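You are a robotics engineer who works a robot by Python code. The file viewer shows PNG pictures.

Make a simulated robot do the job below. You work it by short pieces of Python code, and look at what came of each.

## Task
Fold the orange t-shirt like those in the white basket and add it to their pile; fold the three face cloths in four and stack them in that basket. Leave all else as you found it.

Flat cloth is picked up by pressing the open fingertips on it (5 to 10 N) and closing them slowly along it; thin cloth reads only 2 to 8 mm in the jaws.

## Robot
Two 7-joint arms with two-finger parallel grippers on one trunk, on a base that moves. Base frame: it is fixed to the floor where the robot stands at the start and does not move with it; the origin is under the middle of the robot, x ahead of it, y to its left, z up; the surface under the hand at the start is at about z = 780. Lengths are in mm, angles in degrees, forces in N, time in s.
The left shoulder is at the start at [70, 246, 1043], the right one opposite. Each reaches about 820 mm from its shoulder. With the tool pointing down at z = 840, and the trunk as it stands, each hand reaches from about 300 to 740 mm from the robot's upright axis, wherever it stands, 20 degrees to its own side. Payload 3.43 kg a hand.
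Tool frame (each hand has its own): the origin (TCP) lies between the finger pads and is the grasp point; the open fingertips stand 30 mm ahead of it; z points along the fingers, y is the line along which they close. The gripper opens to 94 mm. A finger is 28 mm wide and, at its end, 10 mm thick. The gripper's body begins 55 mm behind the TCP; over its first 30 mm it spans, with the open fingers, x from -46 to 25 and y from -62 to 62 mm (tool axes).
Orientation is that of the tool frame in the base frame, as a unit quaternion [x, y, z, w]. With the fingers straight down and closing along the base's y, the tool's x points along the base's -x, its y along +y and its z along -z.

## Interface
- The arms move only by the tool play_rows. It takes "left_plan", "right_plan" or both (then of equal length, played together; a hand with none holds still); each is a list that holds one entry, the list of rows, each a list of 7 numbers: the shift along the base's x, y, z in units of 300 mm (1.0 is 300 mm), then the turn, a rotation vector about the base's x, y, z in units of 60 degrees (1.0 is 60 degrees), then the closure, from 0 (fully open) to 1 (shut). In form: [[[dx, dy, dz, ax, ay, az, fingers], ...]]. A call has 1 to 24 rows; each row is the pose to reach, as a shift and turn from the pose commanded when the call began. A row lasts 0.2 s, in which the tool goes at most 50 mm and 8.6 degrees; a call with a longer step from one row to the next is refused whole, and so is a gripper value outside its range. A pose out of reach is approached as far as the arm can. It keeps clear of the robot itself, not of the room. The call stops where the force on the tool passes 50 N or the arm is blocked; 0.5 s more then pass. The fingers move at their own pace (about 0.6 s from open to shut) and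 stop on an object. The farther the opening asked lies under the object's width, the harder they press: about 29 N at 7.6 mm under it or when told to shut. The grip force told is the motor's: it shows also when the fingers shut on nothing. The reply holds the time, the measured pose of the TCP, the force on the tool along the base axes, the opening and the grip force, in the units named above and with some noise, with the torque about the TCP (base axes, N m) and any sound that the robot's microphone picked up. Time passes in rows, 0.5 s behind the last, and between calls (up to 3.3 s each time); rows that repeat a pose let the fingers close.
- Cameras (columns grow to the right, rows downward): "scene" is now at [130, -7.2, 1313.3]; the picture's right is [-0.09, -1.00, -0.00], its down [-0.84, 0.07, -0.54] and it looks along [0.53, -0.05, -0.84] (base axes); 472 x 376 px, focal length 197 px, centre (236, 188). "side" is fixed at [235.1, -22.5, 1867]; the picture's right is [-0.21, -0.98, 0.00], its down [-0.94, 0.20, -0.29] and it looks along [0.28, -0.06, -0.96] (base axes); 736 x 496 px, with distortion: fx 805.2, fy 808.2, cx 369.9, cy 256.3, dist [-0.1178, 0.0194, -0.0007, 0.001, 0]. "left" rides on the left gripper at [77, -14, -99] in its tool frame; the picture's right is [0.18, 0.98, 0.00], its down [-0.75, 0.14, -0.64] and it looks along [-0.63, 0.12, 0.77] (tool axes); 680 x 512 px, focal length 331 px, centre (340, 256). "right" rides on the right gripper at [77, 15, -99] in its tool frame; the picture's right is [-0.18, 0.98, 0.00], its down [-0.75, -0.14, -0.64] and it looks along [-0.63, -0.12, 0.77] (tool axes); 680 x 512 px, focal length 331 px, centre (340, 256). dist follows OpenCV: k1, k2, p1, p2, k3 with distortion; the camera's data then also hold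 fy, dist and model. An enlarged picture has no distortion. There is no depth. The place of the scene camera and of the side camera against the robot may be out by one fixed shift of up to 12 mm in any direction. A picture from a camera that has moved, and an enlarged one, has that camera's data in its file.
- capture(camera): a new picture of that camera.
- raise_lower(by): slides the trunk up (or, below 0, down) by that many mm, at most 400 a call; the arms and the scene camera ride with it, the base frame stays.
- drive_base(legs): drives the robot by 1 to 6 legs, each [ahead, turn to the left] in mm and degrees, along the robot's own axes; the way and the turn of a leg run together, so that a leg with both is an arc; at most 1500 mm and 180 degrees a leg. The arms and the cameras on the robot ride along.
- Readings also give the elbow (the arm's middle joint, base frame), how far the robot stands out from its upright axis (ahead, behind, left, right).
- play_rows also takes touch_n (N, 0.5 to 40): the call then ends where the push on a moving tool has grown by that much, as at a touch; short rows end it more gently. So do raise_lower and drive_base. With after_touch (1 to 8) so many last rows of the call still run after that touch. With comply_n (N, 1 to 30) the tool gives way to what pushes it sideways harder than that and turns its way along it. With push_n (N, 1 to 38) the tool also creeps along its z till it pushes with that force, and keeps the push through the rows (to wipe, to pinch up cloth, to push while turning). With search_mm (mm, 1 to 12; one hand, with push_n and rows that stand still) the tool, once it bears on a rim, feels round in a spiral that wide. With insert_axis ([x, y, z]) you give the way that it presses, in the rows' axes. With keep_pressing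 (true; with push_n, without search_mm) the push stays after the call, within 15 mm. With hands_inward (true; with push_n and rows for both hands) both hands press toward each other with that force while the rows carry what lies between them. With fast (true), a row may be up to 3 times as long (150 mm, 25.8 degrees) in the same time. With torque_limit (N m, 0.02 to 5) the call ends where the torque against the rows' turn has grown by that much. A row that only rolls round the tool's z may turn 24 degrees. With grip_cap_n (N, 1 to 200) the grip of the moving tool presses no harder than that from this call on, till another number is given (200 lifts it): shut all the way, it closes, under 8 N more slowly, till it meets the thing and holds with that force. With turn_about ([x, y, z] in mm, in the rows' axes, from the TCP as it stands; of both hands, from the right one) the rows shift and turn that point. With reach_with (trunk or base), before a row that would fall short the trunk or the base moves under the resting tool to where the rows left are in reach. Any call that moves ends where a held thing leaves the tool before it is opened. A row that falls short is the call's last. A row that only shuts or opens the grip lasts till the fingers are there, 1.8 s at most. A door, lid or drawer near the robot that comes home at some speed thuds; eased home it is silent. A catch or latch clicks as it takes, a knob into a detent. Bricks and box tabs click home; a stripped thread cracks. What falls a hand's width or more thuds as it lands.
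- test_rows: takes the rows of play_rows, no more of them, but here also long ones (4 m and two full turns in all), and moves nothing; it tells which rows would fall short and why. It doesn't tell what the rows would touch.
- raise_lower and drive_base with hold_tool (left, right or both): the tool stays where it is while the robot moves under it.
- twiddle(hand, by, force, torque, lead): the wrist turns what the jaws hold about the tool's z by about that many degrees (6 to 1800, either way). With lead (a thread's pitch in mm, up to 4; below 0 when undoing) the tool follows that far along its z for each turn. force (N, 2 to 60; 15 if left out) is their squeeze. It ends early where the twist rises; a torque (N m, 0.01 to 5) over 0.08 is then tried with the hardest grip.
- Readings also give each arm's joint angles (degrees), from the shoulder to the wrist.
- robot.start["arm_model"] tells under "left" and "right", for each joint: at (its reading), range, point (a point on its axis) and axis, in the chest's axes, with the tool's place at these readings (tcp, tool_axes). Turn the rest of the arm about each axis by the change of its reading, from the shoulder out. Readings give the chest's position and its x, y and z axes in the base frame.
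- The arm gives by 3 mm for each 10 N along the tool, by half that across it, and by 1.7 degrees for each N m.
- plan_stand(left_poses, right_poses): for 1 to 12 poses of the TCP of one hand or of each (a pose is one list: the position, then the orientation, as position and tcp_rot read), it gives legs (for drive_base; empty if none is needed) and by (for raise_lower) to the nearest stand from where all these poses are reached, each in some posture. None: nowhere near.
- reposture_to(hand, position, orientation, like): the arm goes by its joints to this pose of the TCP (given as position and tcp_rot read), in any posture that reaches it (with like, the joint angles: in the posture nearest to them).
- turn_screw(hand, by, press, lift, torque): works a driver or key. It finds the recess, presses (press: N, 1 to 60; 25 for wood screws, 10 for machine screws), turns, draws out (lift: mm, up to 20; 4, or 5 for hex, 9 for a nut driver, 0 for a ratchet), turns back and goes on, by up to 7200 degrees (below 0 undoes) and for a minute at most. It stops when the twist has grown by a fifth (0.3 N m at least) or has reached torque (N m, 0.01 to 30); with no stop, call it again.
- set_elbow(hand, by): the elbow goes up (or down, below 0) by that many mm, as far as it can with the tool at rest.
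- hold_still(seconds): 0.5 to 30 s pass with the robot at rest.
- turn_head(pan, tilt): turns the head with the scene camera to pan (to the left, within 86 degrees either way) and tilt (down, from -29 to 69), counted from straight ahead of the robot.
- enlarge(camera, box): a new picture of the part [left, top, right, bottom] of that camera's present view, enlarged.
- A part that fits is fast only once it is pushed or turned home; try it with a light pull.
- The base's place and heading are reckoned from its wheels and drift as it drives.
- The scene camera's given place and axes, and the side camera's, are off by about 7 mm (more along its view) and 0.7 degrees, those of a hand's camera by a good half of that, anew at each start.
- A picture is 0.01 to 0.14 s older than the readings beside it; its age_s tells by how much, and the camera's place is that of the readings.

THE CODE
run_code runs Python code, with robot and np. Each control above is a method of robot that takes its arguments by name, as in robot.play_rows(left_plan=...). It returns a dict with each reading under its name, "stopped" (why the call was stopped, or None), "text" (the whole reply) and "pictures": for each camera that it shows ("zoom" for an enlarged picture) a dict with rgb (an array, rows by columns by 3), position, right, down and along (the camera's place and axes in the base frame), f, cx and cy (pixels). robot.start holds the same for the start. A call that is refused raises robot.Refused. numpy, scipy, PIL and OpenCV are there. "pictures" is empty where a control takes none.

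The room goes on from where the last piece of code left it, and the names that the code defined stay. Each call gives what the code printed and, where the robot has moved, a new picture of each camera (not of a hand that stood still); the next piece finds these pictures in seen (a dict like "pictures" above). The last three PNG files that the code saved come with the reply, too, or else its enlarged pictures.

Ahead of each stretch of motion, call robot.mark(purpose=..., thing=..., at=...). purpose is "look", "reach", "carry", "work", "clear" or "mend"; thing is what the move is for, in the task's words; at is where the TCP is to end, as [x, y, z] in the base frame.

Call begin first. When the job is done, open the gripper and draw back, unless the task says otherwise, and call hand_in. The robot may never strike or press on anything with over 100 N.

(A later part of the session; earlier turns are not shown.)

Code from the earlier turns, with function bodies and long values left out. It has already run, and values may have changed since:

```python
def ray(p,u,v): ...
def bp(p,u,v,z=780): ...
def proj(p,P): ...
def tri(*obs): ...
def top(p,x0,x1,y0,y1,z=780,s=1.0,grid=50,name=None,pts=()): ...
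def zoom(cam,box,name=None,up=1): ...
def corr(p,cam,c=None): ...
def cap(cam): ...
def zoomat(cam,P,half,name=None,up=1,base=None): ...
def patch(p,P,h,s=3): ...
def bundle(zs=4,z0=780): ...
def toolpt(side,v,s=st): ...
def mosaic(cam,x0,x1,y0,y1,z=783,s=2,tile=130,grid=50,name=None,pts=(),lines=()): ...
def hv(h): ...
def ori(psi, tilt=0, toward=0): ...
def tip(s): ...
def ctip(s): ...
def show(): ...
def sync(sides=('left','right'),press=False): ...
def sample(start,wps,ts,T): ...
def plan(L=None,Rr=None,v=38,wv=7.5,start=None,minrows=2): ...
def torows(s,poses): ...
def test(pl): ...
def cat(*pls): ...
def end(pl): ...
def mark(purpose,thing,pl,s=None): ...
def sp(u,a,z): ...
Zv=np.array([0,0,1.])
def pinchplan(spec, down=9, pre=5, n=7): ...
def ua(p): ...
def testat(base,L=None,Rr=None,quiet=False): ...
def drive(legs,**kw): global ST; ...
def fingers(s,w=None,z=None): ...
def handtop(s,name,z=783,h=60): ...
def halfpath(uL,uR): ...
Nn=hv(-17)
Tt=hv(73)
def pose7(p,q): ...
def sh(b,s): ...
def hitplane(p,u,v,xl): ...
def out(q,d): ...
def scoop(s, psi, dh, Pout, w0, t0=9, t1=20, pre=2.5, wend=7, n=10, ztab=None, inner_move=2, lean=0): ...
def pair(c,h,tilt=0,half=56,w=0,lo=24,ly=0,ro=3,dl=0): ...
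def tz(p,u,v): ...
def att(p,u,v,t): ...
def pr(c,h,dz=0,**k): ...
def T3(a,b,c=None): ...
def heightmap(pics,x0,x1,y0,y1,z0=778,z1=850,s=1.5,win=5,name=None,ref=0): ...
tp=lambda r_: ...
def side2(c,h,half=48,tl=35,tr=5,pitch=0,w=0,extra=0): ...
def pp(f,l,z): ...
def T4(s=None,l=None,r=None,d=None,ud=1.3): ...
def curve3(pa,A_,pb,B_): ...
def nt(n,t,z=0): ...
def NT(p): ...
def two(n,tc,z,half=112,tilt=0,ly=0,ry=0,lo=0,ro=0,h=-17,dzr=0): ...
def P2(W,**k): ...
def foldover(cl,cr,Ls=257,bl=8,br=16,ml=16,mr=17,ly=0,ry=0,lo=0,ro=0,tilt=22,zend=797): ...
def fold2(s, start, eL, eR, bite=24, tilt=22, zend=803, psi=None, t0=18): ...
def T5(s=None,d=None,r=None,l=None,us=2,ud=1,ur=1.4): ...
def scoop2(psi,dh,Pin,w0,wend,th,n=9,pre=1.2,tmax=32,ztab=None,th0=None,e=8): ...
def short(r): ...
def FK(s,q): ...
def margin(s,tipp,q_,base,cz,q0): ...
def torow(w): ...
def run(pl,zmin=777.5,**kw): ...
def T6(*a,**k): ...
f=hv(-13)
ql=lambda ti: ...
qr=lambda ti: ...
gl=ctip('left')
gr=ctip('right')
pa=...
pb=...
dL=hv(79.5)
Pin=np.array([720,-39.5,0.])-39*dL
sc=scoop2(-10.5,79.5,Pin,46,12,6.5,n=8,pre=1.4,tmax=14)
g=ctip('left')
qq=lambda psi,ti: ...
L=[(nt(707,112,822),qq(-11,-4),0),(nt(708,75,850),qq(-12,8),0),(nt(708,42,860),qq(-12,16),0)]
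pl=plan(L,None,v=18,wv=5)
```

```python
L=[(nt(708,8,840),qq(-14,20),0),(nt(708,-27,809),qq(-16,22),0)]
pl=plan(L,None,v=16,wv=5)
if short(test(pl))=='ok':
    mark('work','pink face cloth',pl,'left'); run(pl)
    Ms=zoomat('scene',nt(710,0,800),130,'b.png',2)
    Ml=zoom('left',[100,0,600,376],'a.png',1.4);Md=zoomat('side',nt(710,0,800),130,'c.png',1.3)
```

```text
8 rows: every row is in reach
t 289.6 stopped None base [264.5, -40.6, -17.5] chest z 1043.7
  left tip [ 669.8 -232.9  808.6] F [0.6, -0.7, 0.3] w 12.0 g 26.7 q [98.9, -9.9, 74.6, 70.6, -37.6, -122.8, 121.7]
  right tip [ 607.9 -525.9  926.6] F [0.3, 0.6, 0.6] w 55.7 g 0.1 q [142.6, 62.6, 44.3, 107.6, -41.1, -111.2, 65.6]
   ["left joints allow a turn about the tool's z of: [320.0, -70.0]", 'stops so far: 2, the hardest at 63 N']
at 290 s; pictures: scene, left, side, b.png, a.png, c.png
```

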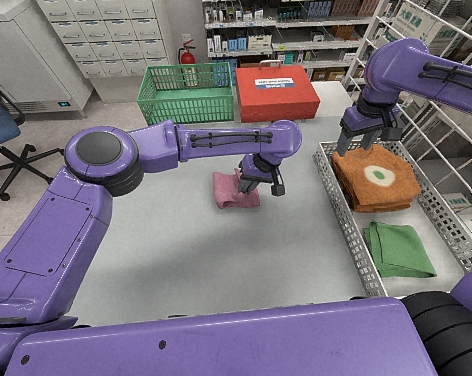

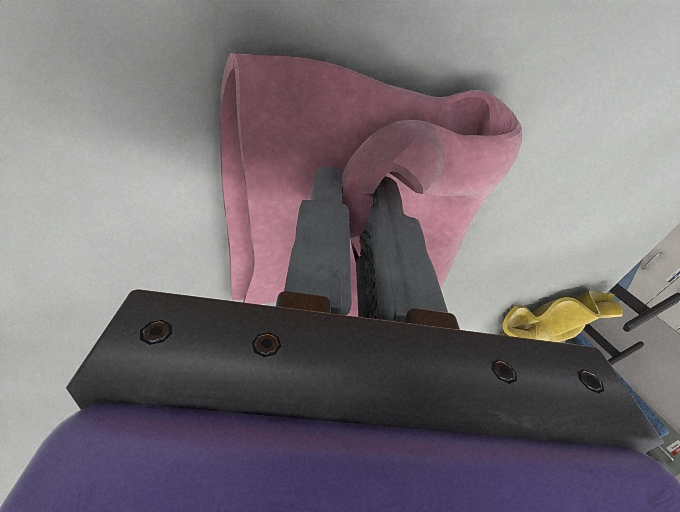

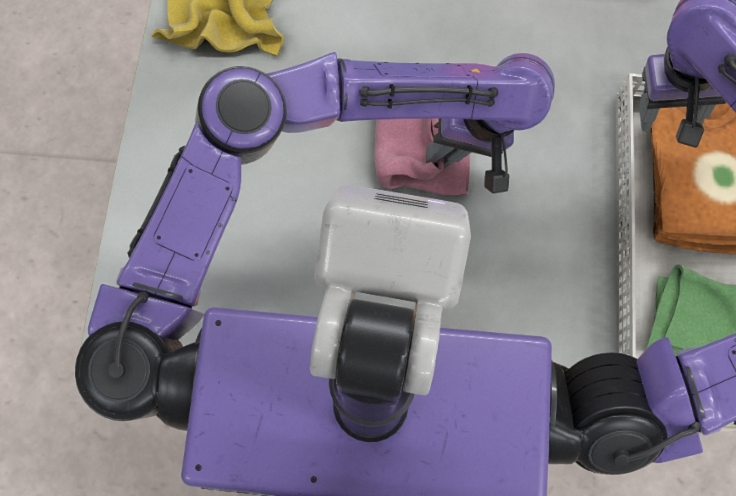

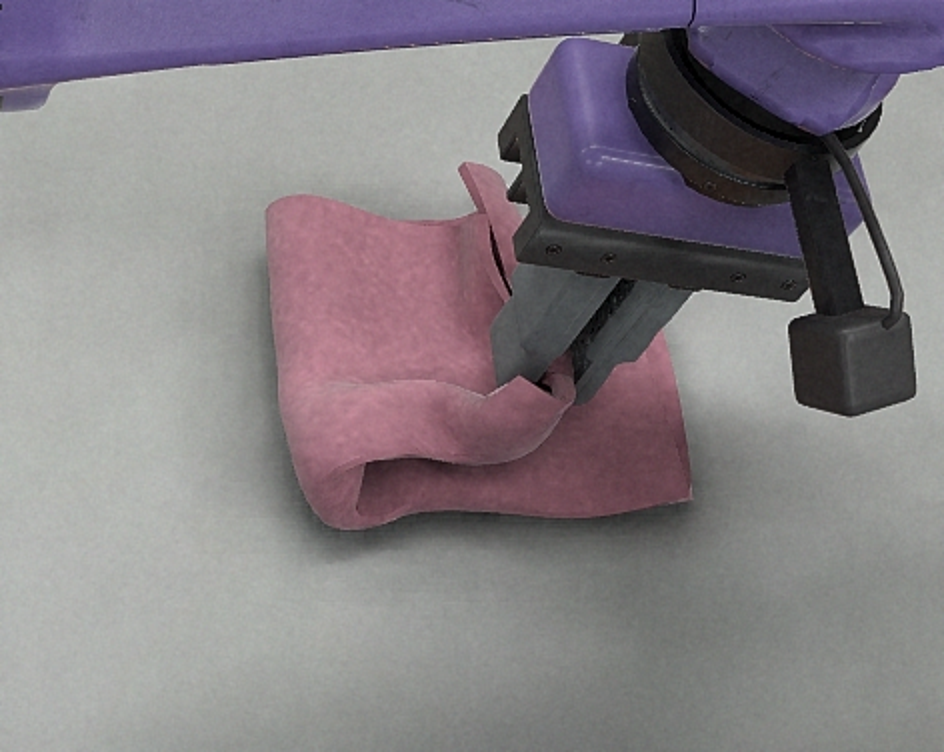

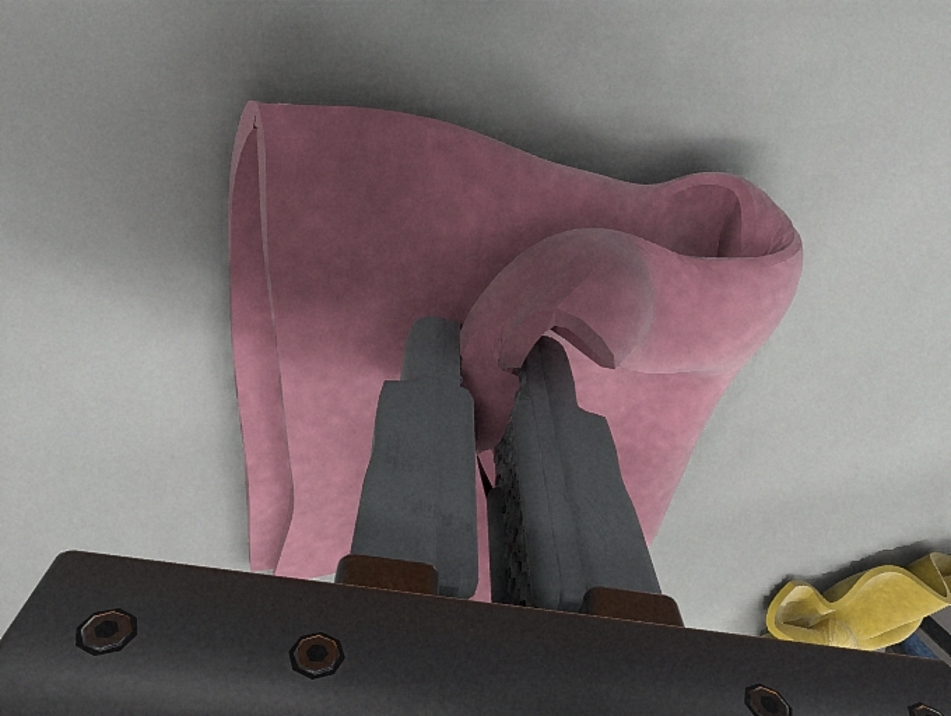

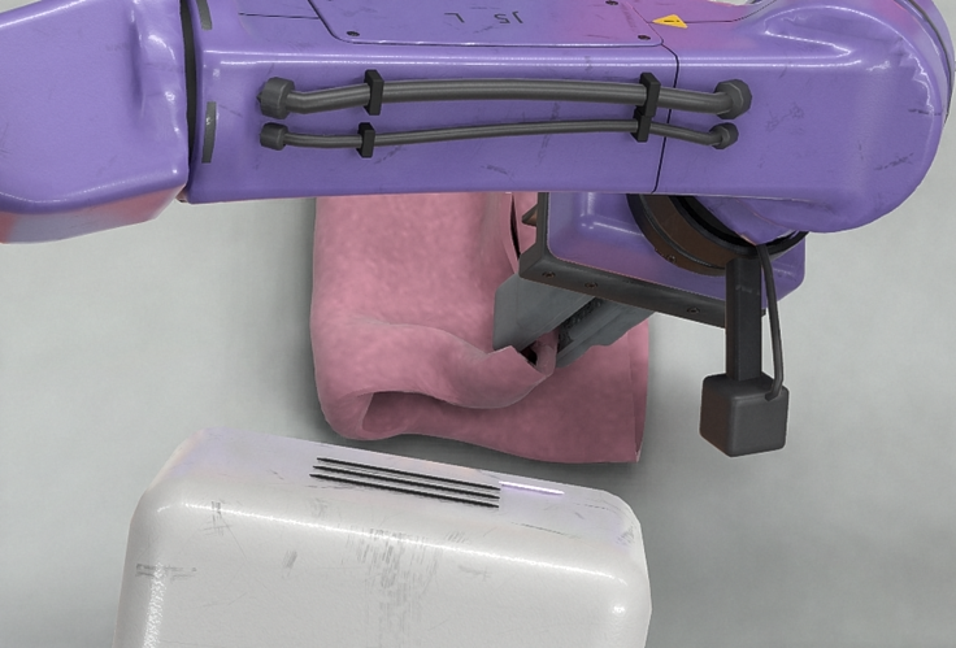

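```python
L=[(nt(708,-42,810),qq(-16,12),40),(nt(702,-74,809),qq(-16,2),58),(nt(697,-88,803),qq(-16,-4),58)]
pl=plan(L,None,v=11,wv=5)
if short(test(pl))=='ok':
    mark('clear','pink face cloth',pl,'left'); run(pl)
    Ms=zoomat('scene',nt(710,0,800),130,'b.png',2)
    Ml=zoom('left',[180,0,680,376],'a.png',1.4);Md=zoomat('side',nt(710,0,800),130,'c.png',1.3)
```

```text
8 rows: every row is in reach
t 291.7 stopped None base [264.5, -40.6, -17.5] chest z 1044.3
  left tip [ 641.  -288.2  802.6] F [1.3, 0.7, 0.5] w 57.8 g 0.0 q [89.4, 0.1, 87.1, 82.4, -58.9, -100.3, 114.4]
  right tip [ 607.9 -525.8  926.6] F [0.5, 0.2, 0.0] w 55.7 g 0.1 q [142.5, 62.7, 44.3, 107.6, -41.2, -111.1, 65.6]
   ["left joints allow a turn about the tool's z of: [310.0, -90.0]", 'stops so far: 2, the hardest at 63 N']
at 292 s; pictures: scene, left, side, b.png, a.png, c.png
```

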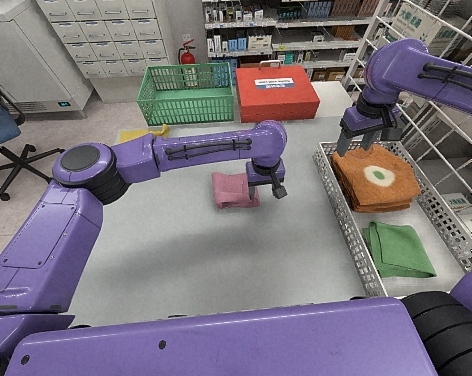

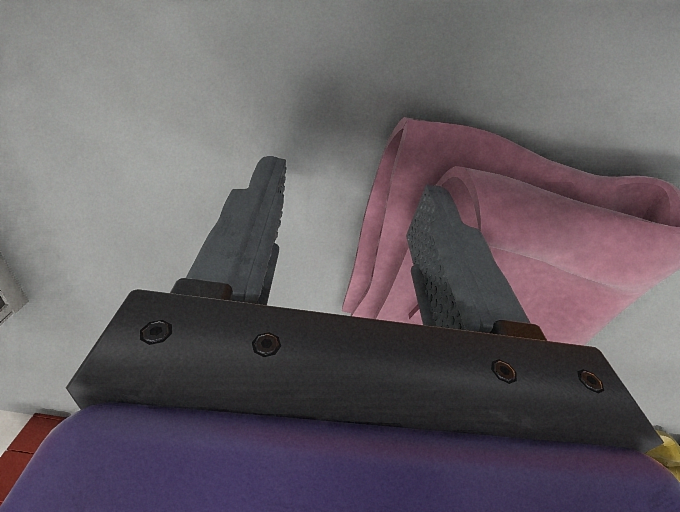

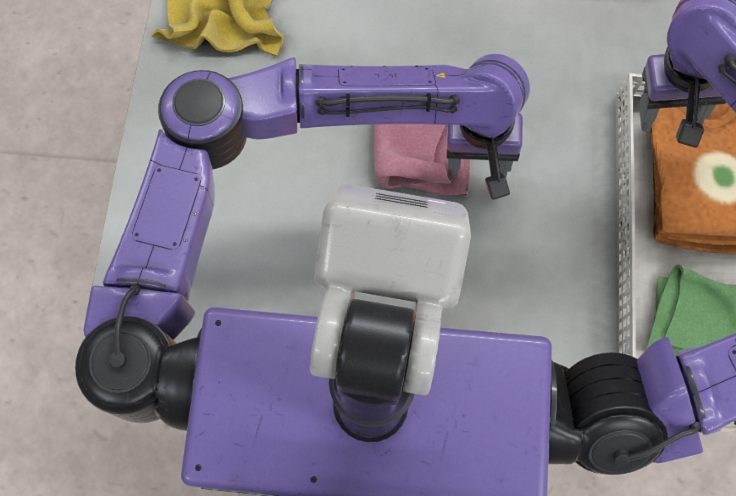

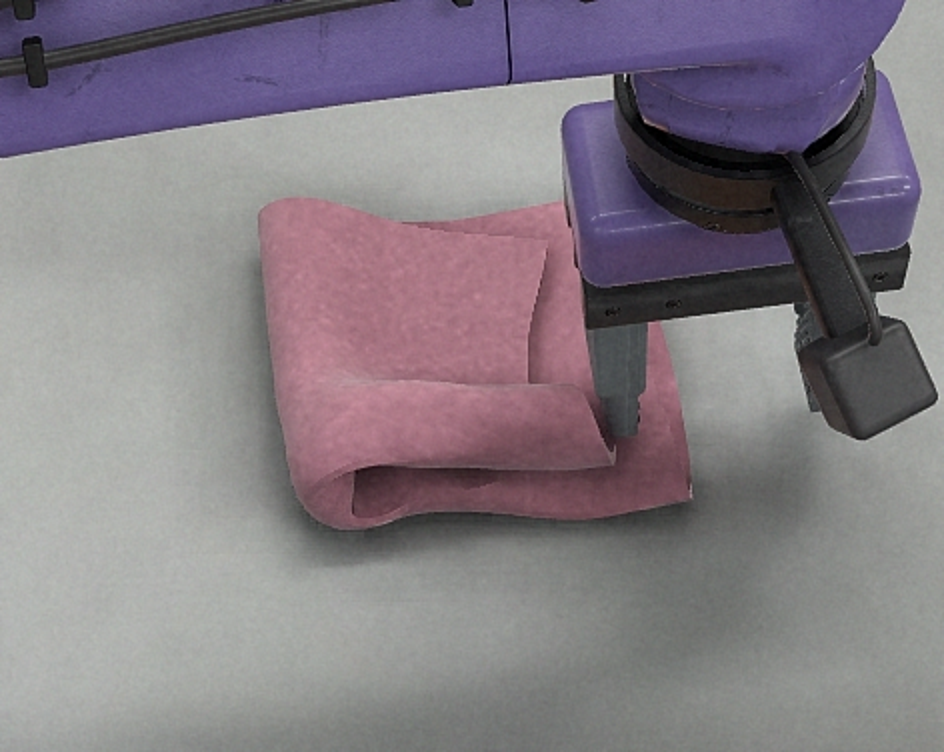

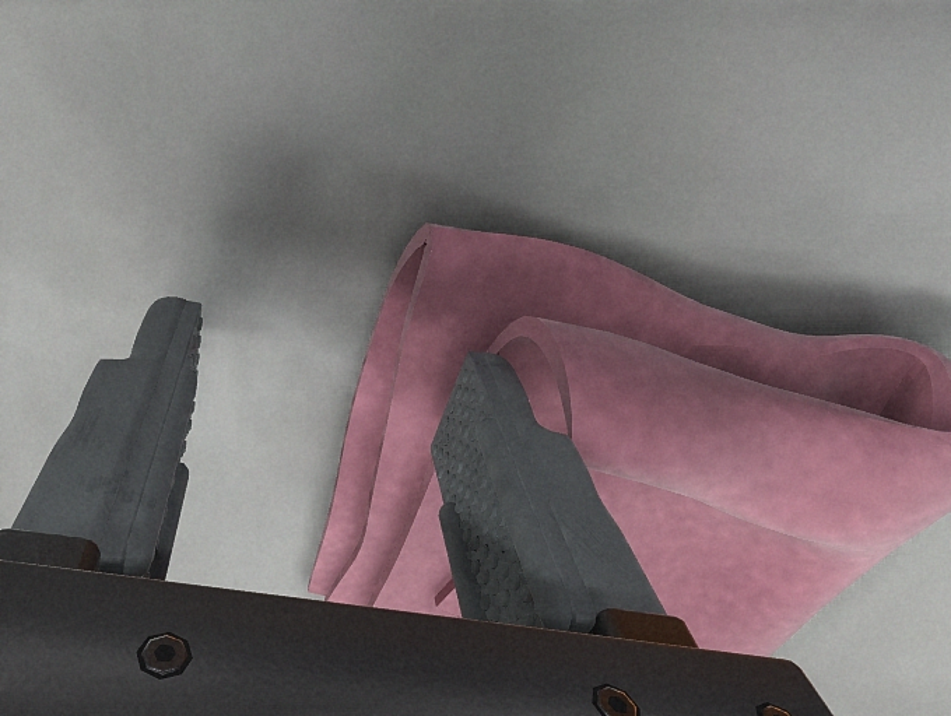

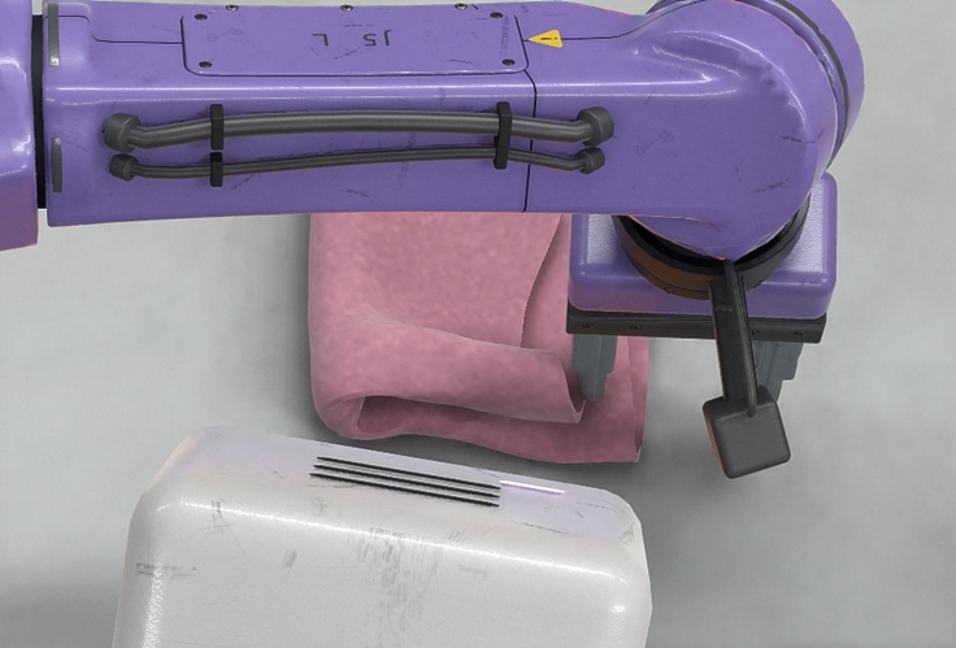

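```python
for nm,uv,z in [('top far',(547,241),797),('top mid',(528,370),798),('upper tube',(612,462),800),('fold far',(260,215),797),('fold near',(298,490),797),('low near',(692,497),790)]:
    print(nm,NT(bp(Ms,uv[0]/2,uv[1]/2,z)))
print('inner edge',NT(bp(Ml,372/1.4,605/1.4,793)),NT(bp(Ml,430/1.4,480/1.4,795)))
q=qq(-16,-2)
L=[(nt(715,-80,822),q,50),(nt(742,-38,815),q,40),(nt(742,-34,800),q,40)]
pl=plan(L,None,v=18)
pl2=plan([(nt(742,-34,789),q,40)],None,v=2.5,start=end(pl))
if short(test(cat(pl,pl2)))=='ok':
    mark('work','pink face cloth',pl,'left'); run(pl); run(pl2,touch_n=3.5)
    Ms=zoomat('scene',nt(710,0,800),130,'b.png',2)
    Ml=zoom('left',[180,0,680,376],'a.png',1.4)
```

```text
top far [766.2 -34.4 797. ]
top mid [711.1 -21.1 798. ]
upper tube [670.9 -44.9 800. ]
fold far [789.   70.1 797. ]
fold near [672.7  61.1 797. ]
low near [660.1 -71.4 790. ]
inner edge [777.4 -48.5 793. ] [720.5 -47.6 795. ]
15 rows: every row is in reach
t 293.7 stopped None base [264.5, -40.6, -17.5] chest z 1043.4
  left tip [ 700.  -249.8  800.3] F [0.6, -1.0, 0.7] w 40.2 g 0.1 q [89.2, 6.8, 87.3, 81.4, -58.0, -103.0, 107.9]
  right tip [ 608.  -525.8  926.6] F [-0.2, 0.2, -0.1] w 55.7 g 0.1 q [142.6, 62.6, 44.3, 107.6, -41.1, -111.2, 65.6]
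   ["left joints allow a turn about the tool's z of: [300.0, -100.0]", 'stops so far: 2, the hardest at 63 N']
t 295.4 stopped stopped in row 6 (left hand): the force on the tool changed by as much as was asked; the commanded pose now lies on the row's line, as far along as the tool got base [264.5, -40.6, -17.5] chest z 1043.4
  left tip [ 700.  -250.1  796.1] F [0.5, -0.1, 2.4] w 40.2 g 0.1 q [89.0, 6.6, 86.7, 81.2, -58.3, -102.3, 107.5]
  right tip [ 607.8 -525.6  926.7] F [-0.1, 0.4, 0.1] w 55.7 g 0.1 q [142.6, 62.6, 44.3, 107.6, -41.1, -111.2, 65.6]
   ["left joints allow a turn about the tool's z of: [300.0, -100.0]", 'stops so far: 2, the hardest at 63 N', "stopped in row 6 (left hand): the force on the tool changed by as much as was asked; the commanded pose now lies on the row's line, as far along as the tool got"]
at 295 s; pictures: scene, left, side, b.png, a.png
```

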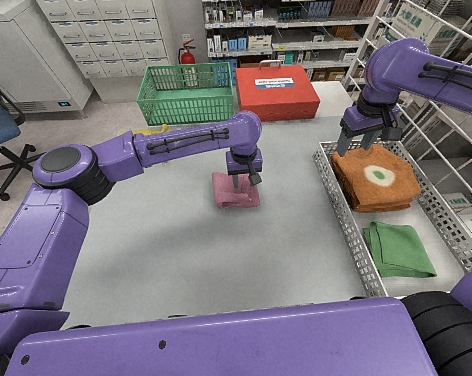

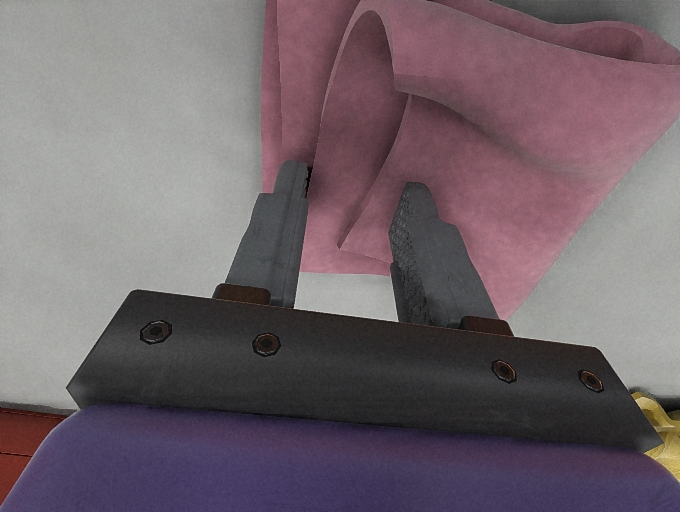

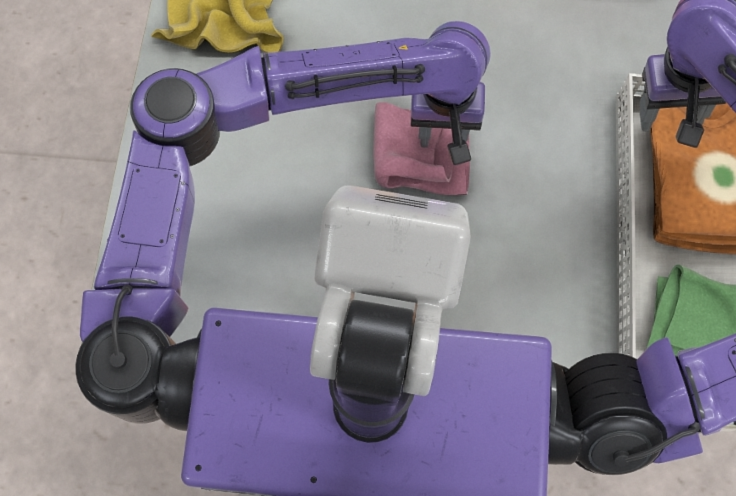

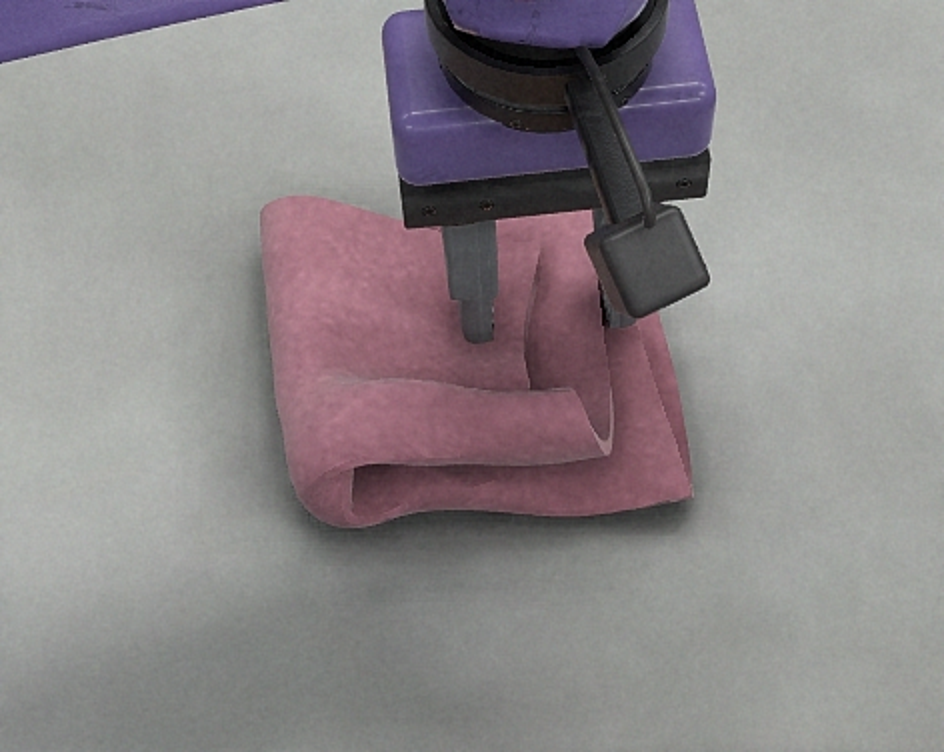

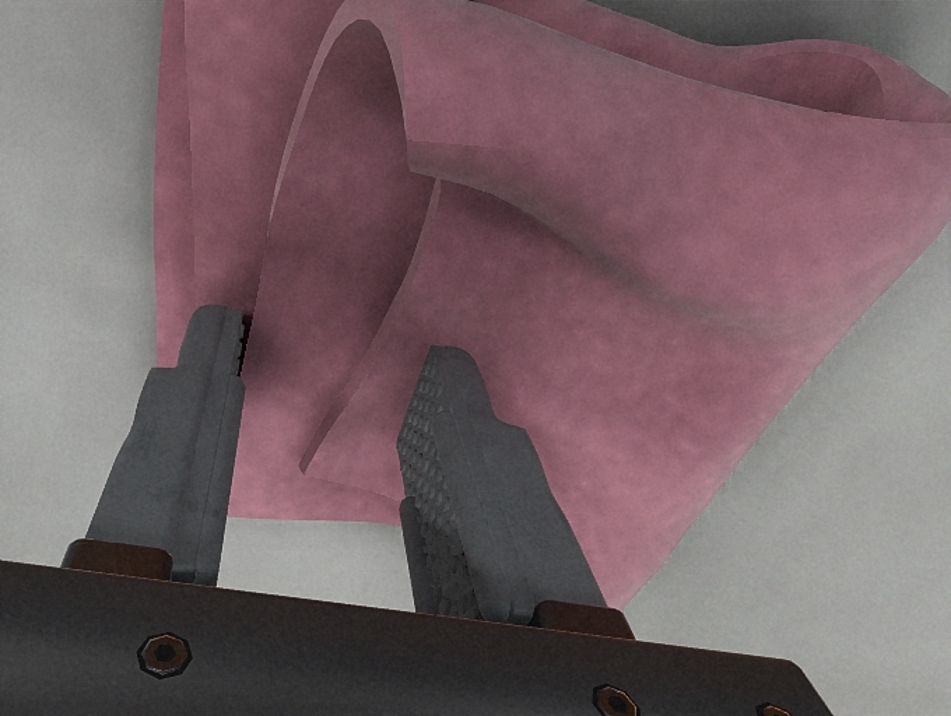

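```python
g=ctip('left')
pl=plan([(g-32*Tt+3*Nn,None,40)],None,v=8)
run(pl)
Ms=zoomat('scene',nt(710,0,800),130,'b.png',2)
Ml=zoom('left',[180,0,680,376],'a.png',1.4)
```

```text
t 297.0 stopped None base [264.5, -40.6, -17.5] chest z 1043.4
  left tip [ 693.9 -279.1  795.8] F [0.8, 3.1, 2.4] w 40.6 g 1.2 q [89.5, 0.4, 85.9, 74.1, -57.5, -101.6, 106.5]
  right tip [ 607.8 -525.3  927. ] F [-0.2, 0.4, 0.5] w 55.7 g 0.0 q [142.6, 62.6, 44.3, 107.6, -41.1, -111.2, 65.6]
   ["left joints allow a turn about the tool's z of: [290.0, -100.0]", 'stops so far: 2, the hardest at 63 N']
at 297 s; pictures: scene, left, side, b.png, a.png
```

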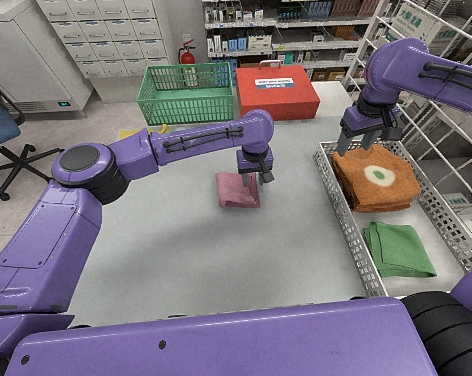

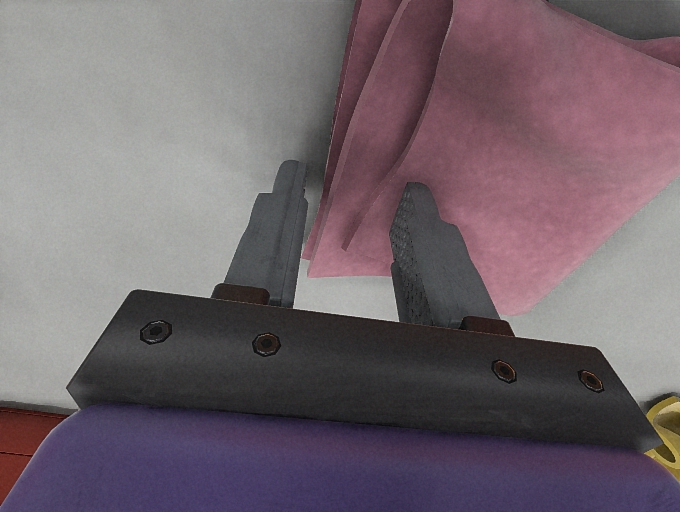

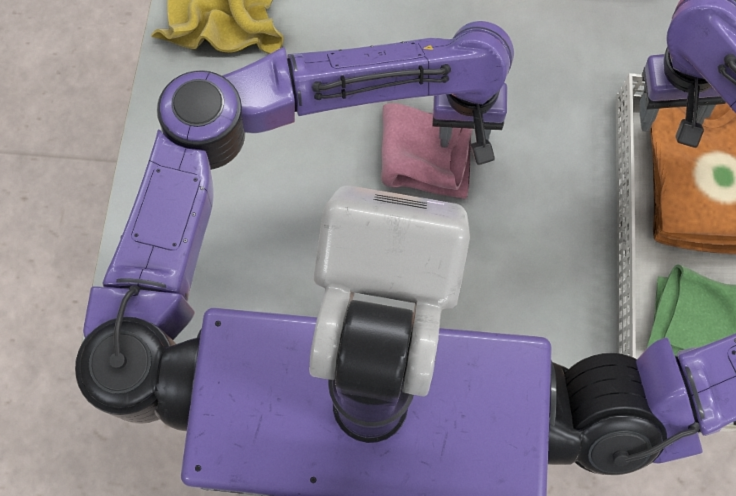

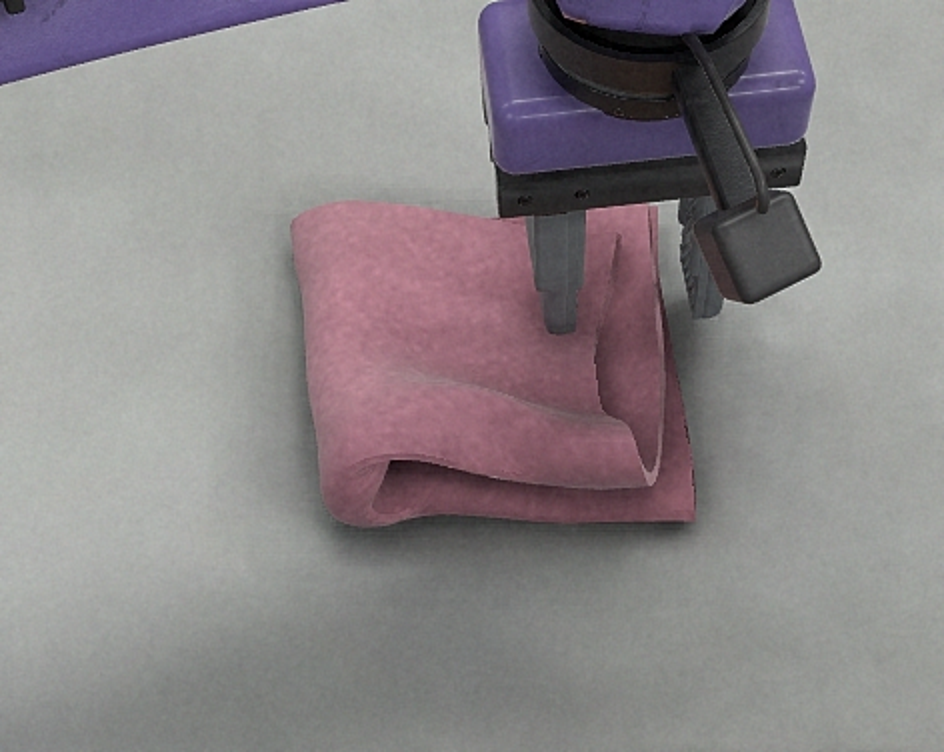

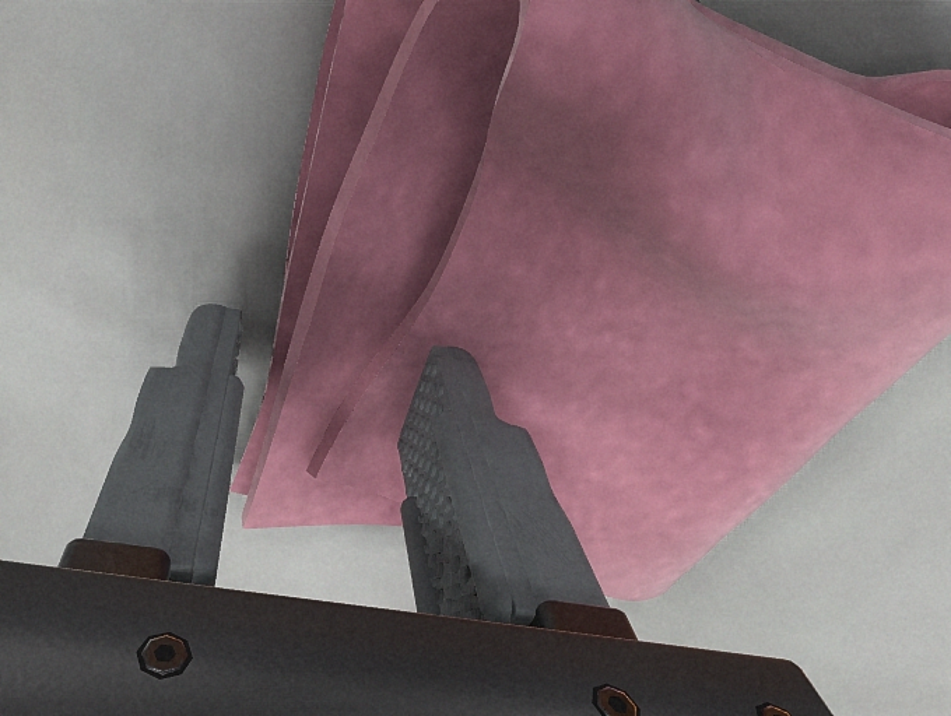

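```python
g=ctip('left');q=qq(-18,0)
pl=plan([(g+22*Zv,None,44),(nt(690,-20,832),q,56),(nt(682,-12,806),q,58)],None,v=22)
pl2=plan([(nt(682,-12,789),q,58)],None,v=4,start=end(pl))
if short(test(cat(pl,pl2)))=='ok':
    mark('work','pink face cloth',pl,'left'); run(pl); run(pl2,touch_n=9)
    Ms=zoomat('scene',nt(710,0,800),130,'b.png',2)
    zoomat('scene',nt(900,330,800),150,'a.png',2)
    zoomat('side',nt(870,330,800),130,'c.png',1.3)
```

```text
15 rows: every row is in reach
t 299.1 stopped None base [264.5, -40.6, -17.5] chest z 1043.9
  left tip [ 648.7 -210.   805.8] F [1.1, 0.2, 0.7] w 56.6 g 0.1 q [91.8, 13.1, 85.5, 98.0, -56.5, -103.2, 116.8]
  right tip [ 607.9 -525.7  926.5] F [0.3, 0.3, 0.5] w 55.7 g 0.1 q [142.6, 62.7, 44.3, 107.6, -41.1, -111.1, 65.6]
   ["left joints allow a turn about the tool's z of: [320.0, -100.0]", 'stops so far: 2, the hardest at 63 N']
t 301.1 stopped stopped in row 7 (left hand): the force on the tool changed by as much as was asked; the commanded pose now lies on the row's line, as far along as the tool got base [264.5, -40.6, -17.5] chest z 1043.7
  left tip [ 648.9 -210.9  797.2] F [0.5, 0.2, 5.8] w 56.5 g 0.1 q [91.5, 12.7, 84.4, 97.5, -57.5, -101.8, 116.2]
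  right tip [ 607.6 -525.6  926.7] F [0.7, -0.1, 0.2] w 55.7 g 0.0 q [142.6, 62.6, 44.3, 107.6, -41.1, -111.1, 65.6]
   ["left joints allow a turn about the tool's z of: [310.0, -100.0]", 'stops so far: 2, the hardest at 63 N', "stopped in row 7 (left hand): the force on the tool changed by as much as was asked; the commanded pose now lies on the row's line, as far along as the tool got"]
at 301 s; pictures: scene, left, side, b.png, a.png, c.png
```

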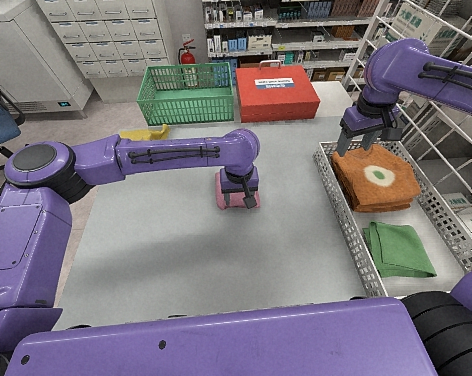

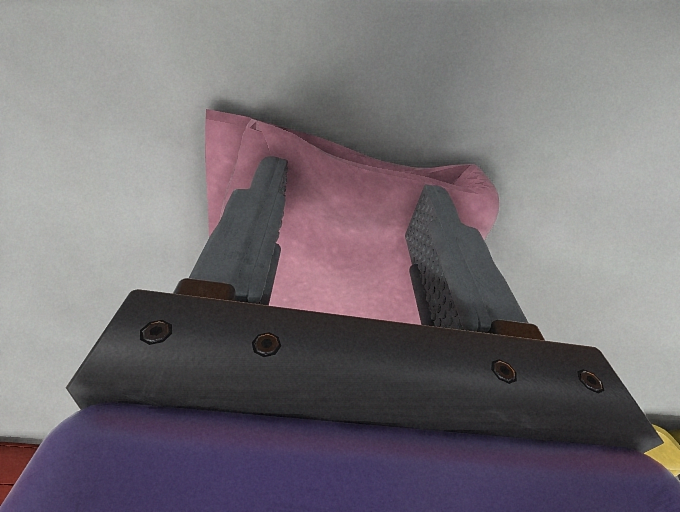

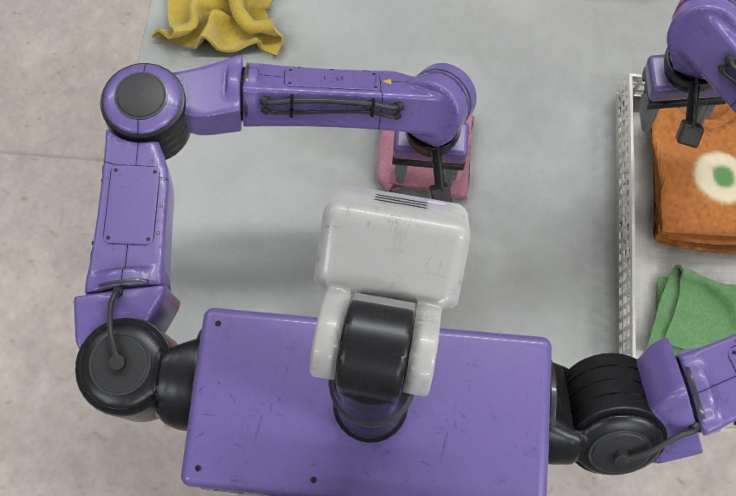

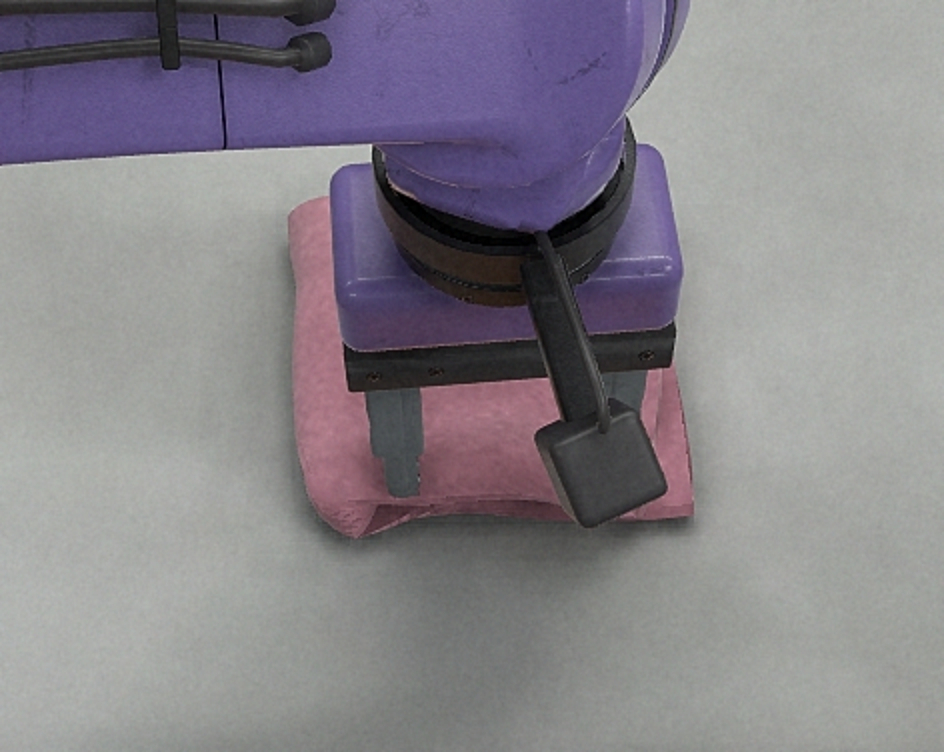

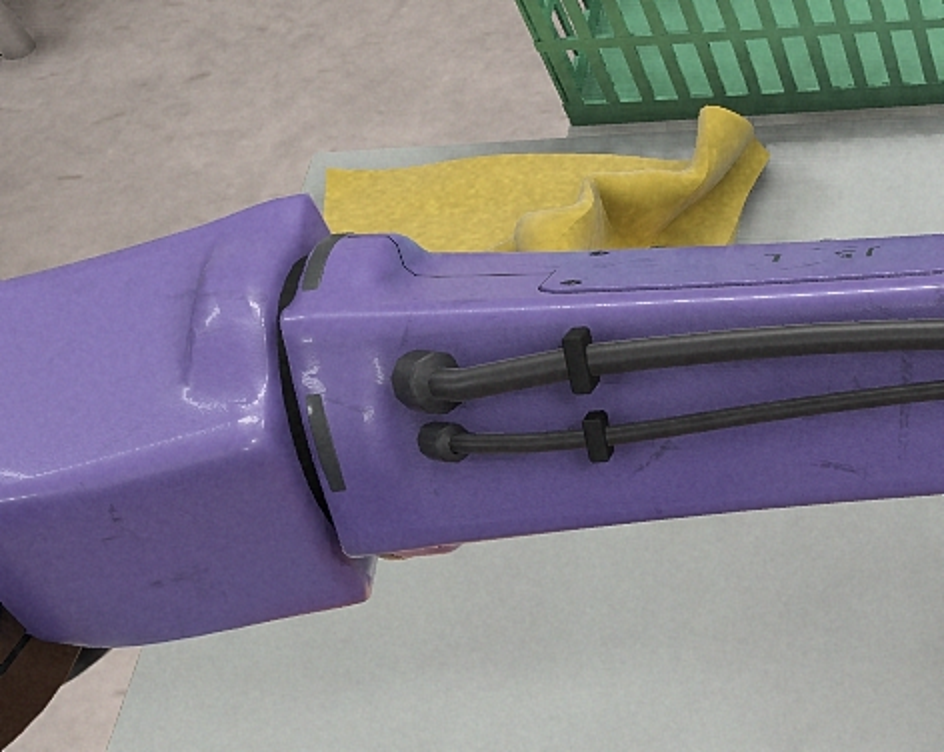

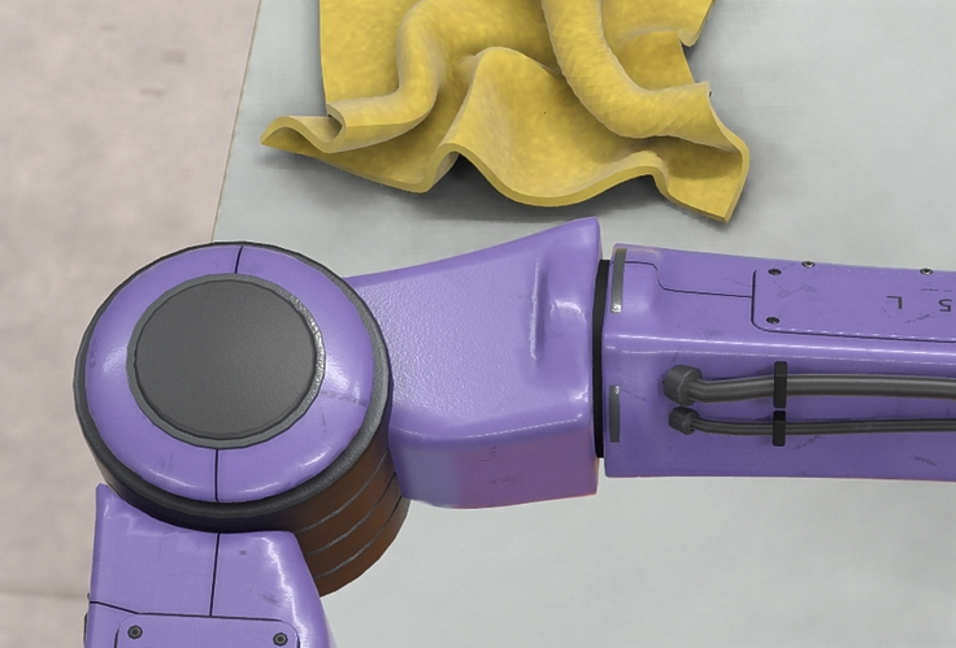

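```python
g=ctip('left');gr=ctip('right')
L=[(g+45*Zv+8*Tt,None,54),(nt(770,230,890),ori(-62,4,-17),44),(nt(845,405,880),ori(-107,8,-17),36)]
Rr=[(gr+14*Tt,None,56),(nt(730,-110,900),ori(-13,10,-103),56),(nt(728,46,838),ori(-14,11,-104),56)]
pl=plan(L,Rr,v=42,wv=8)
if short(test(pl))=='ok':
    mark('reach','pink face cloth',pl,'right'); run(pl)
    Ms=zoomat('scene',nt(710,0,800),130,'b.png',2)
    Mr=zoom('right',[50,0,550,376],'a.png',1.4)
    handtop('right','c.png',794,90)
```

```text
16 rows: every row is in reach
t 304.9 stopped None base [264.5, -40.6, -17.5] chest z 1043.5
  left tip [926.1 141.5 879.5] F [0.5, -0.1, -0.1] w 35.4 g 0.2 q [76.2, 58.7, 117.4, 86.5, -60.2, -121.4, -23.8]
  right tip [ 710.1 -168.7  839.8] F [0.4, -0.1, 0.1] w 55.7 g 0.1 q [121.1, 2.0, 58.3, 88.2, -33.0, -89.3, 93.0]
   ["left joints allow a turn about the tool's z of: [150.0, -200.0]", "right joints allow a turn about the tool's z of: [100.0, -310.0]", 'stops so far: 2, the hardest at 63 N']
at 305 s; pictures: scene, right, left, side, b.png, a.png, c.png
```

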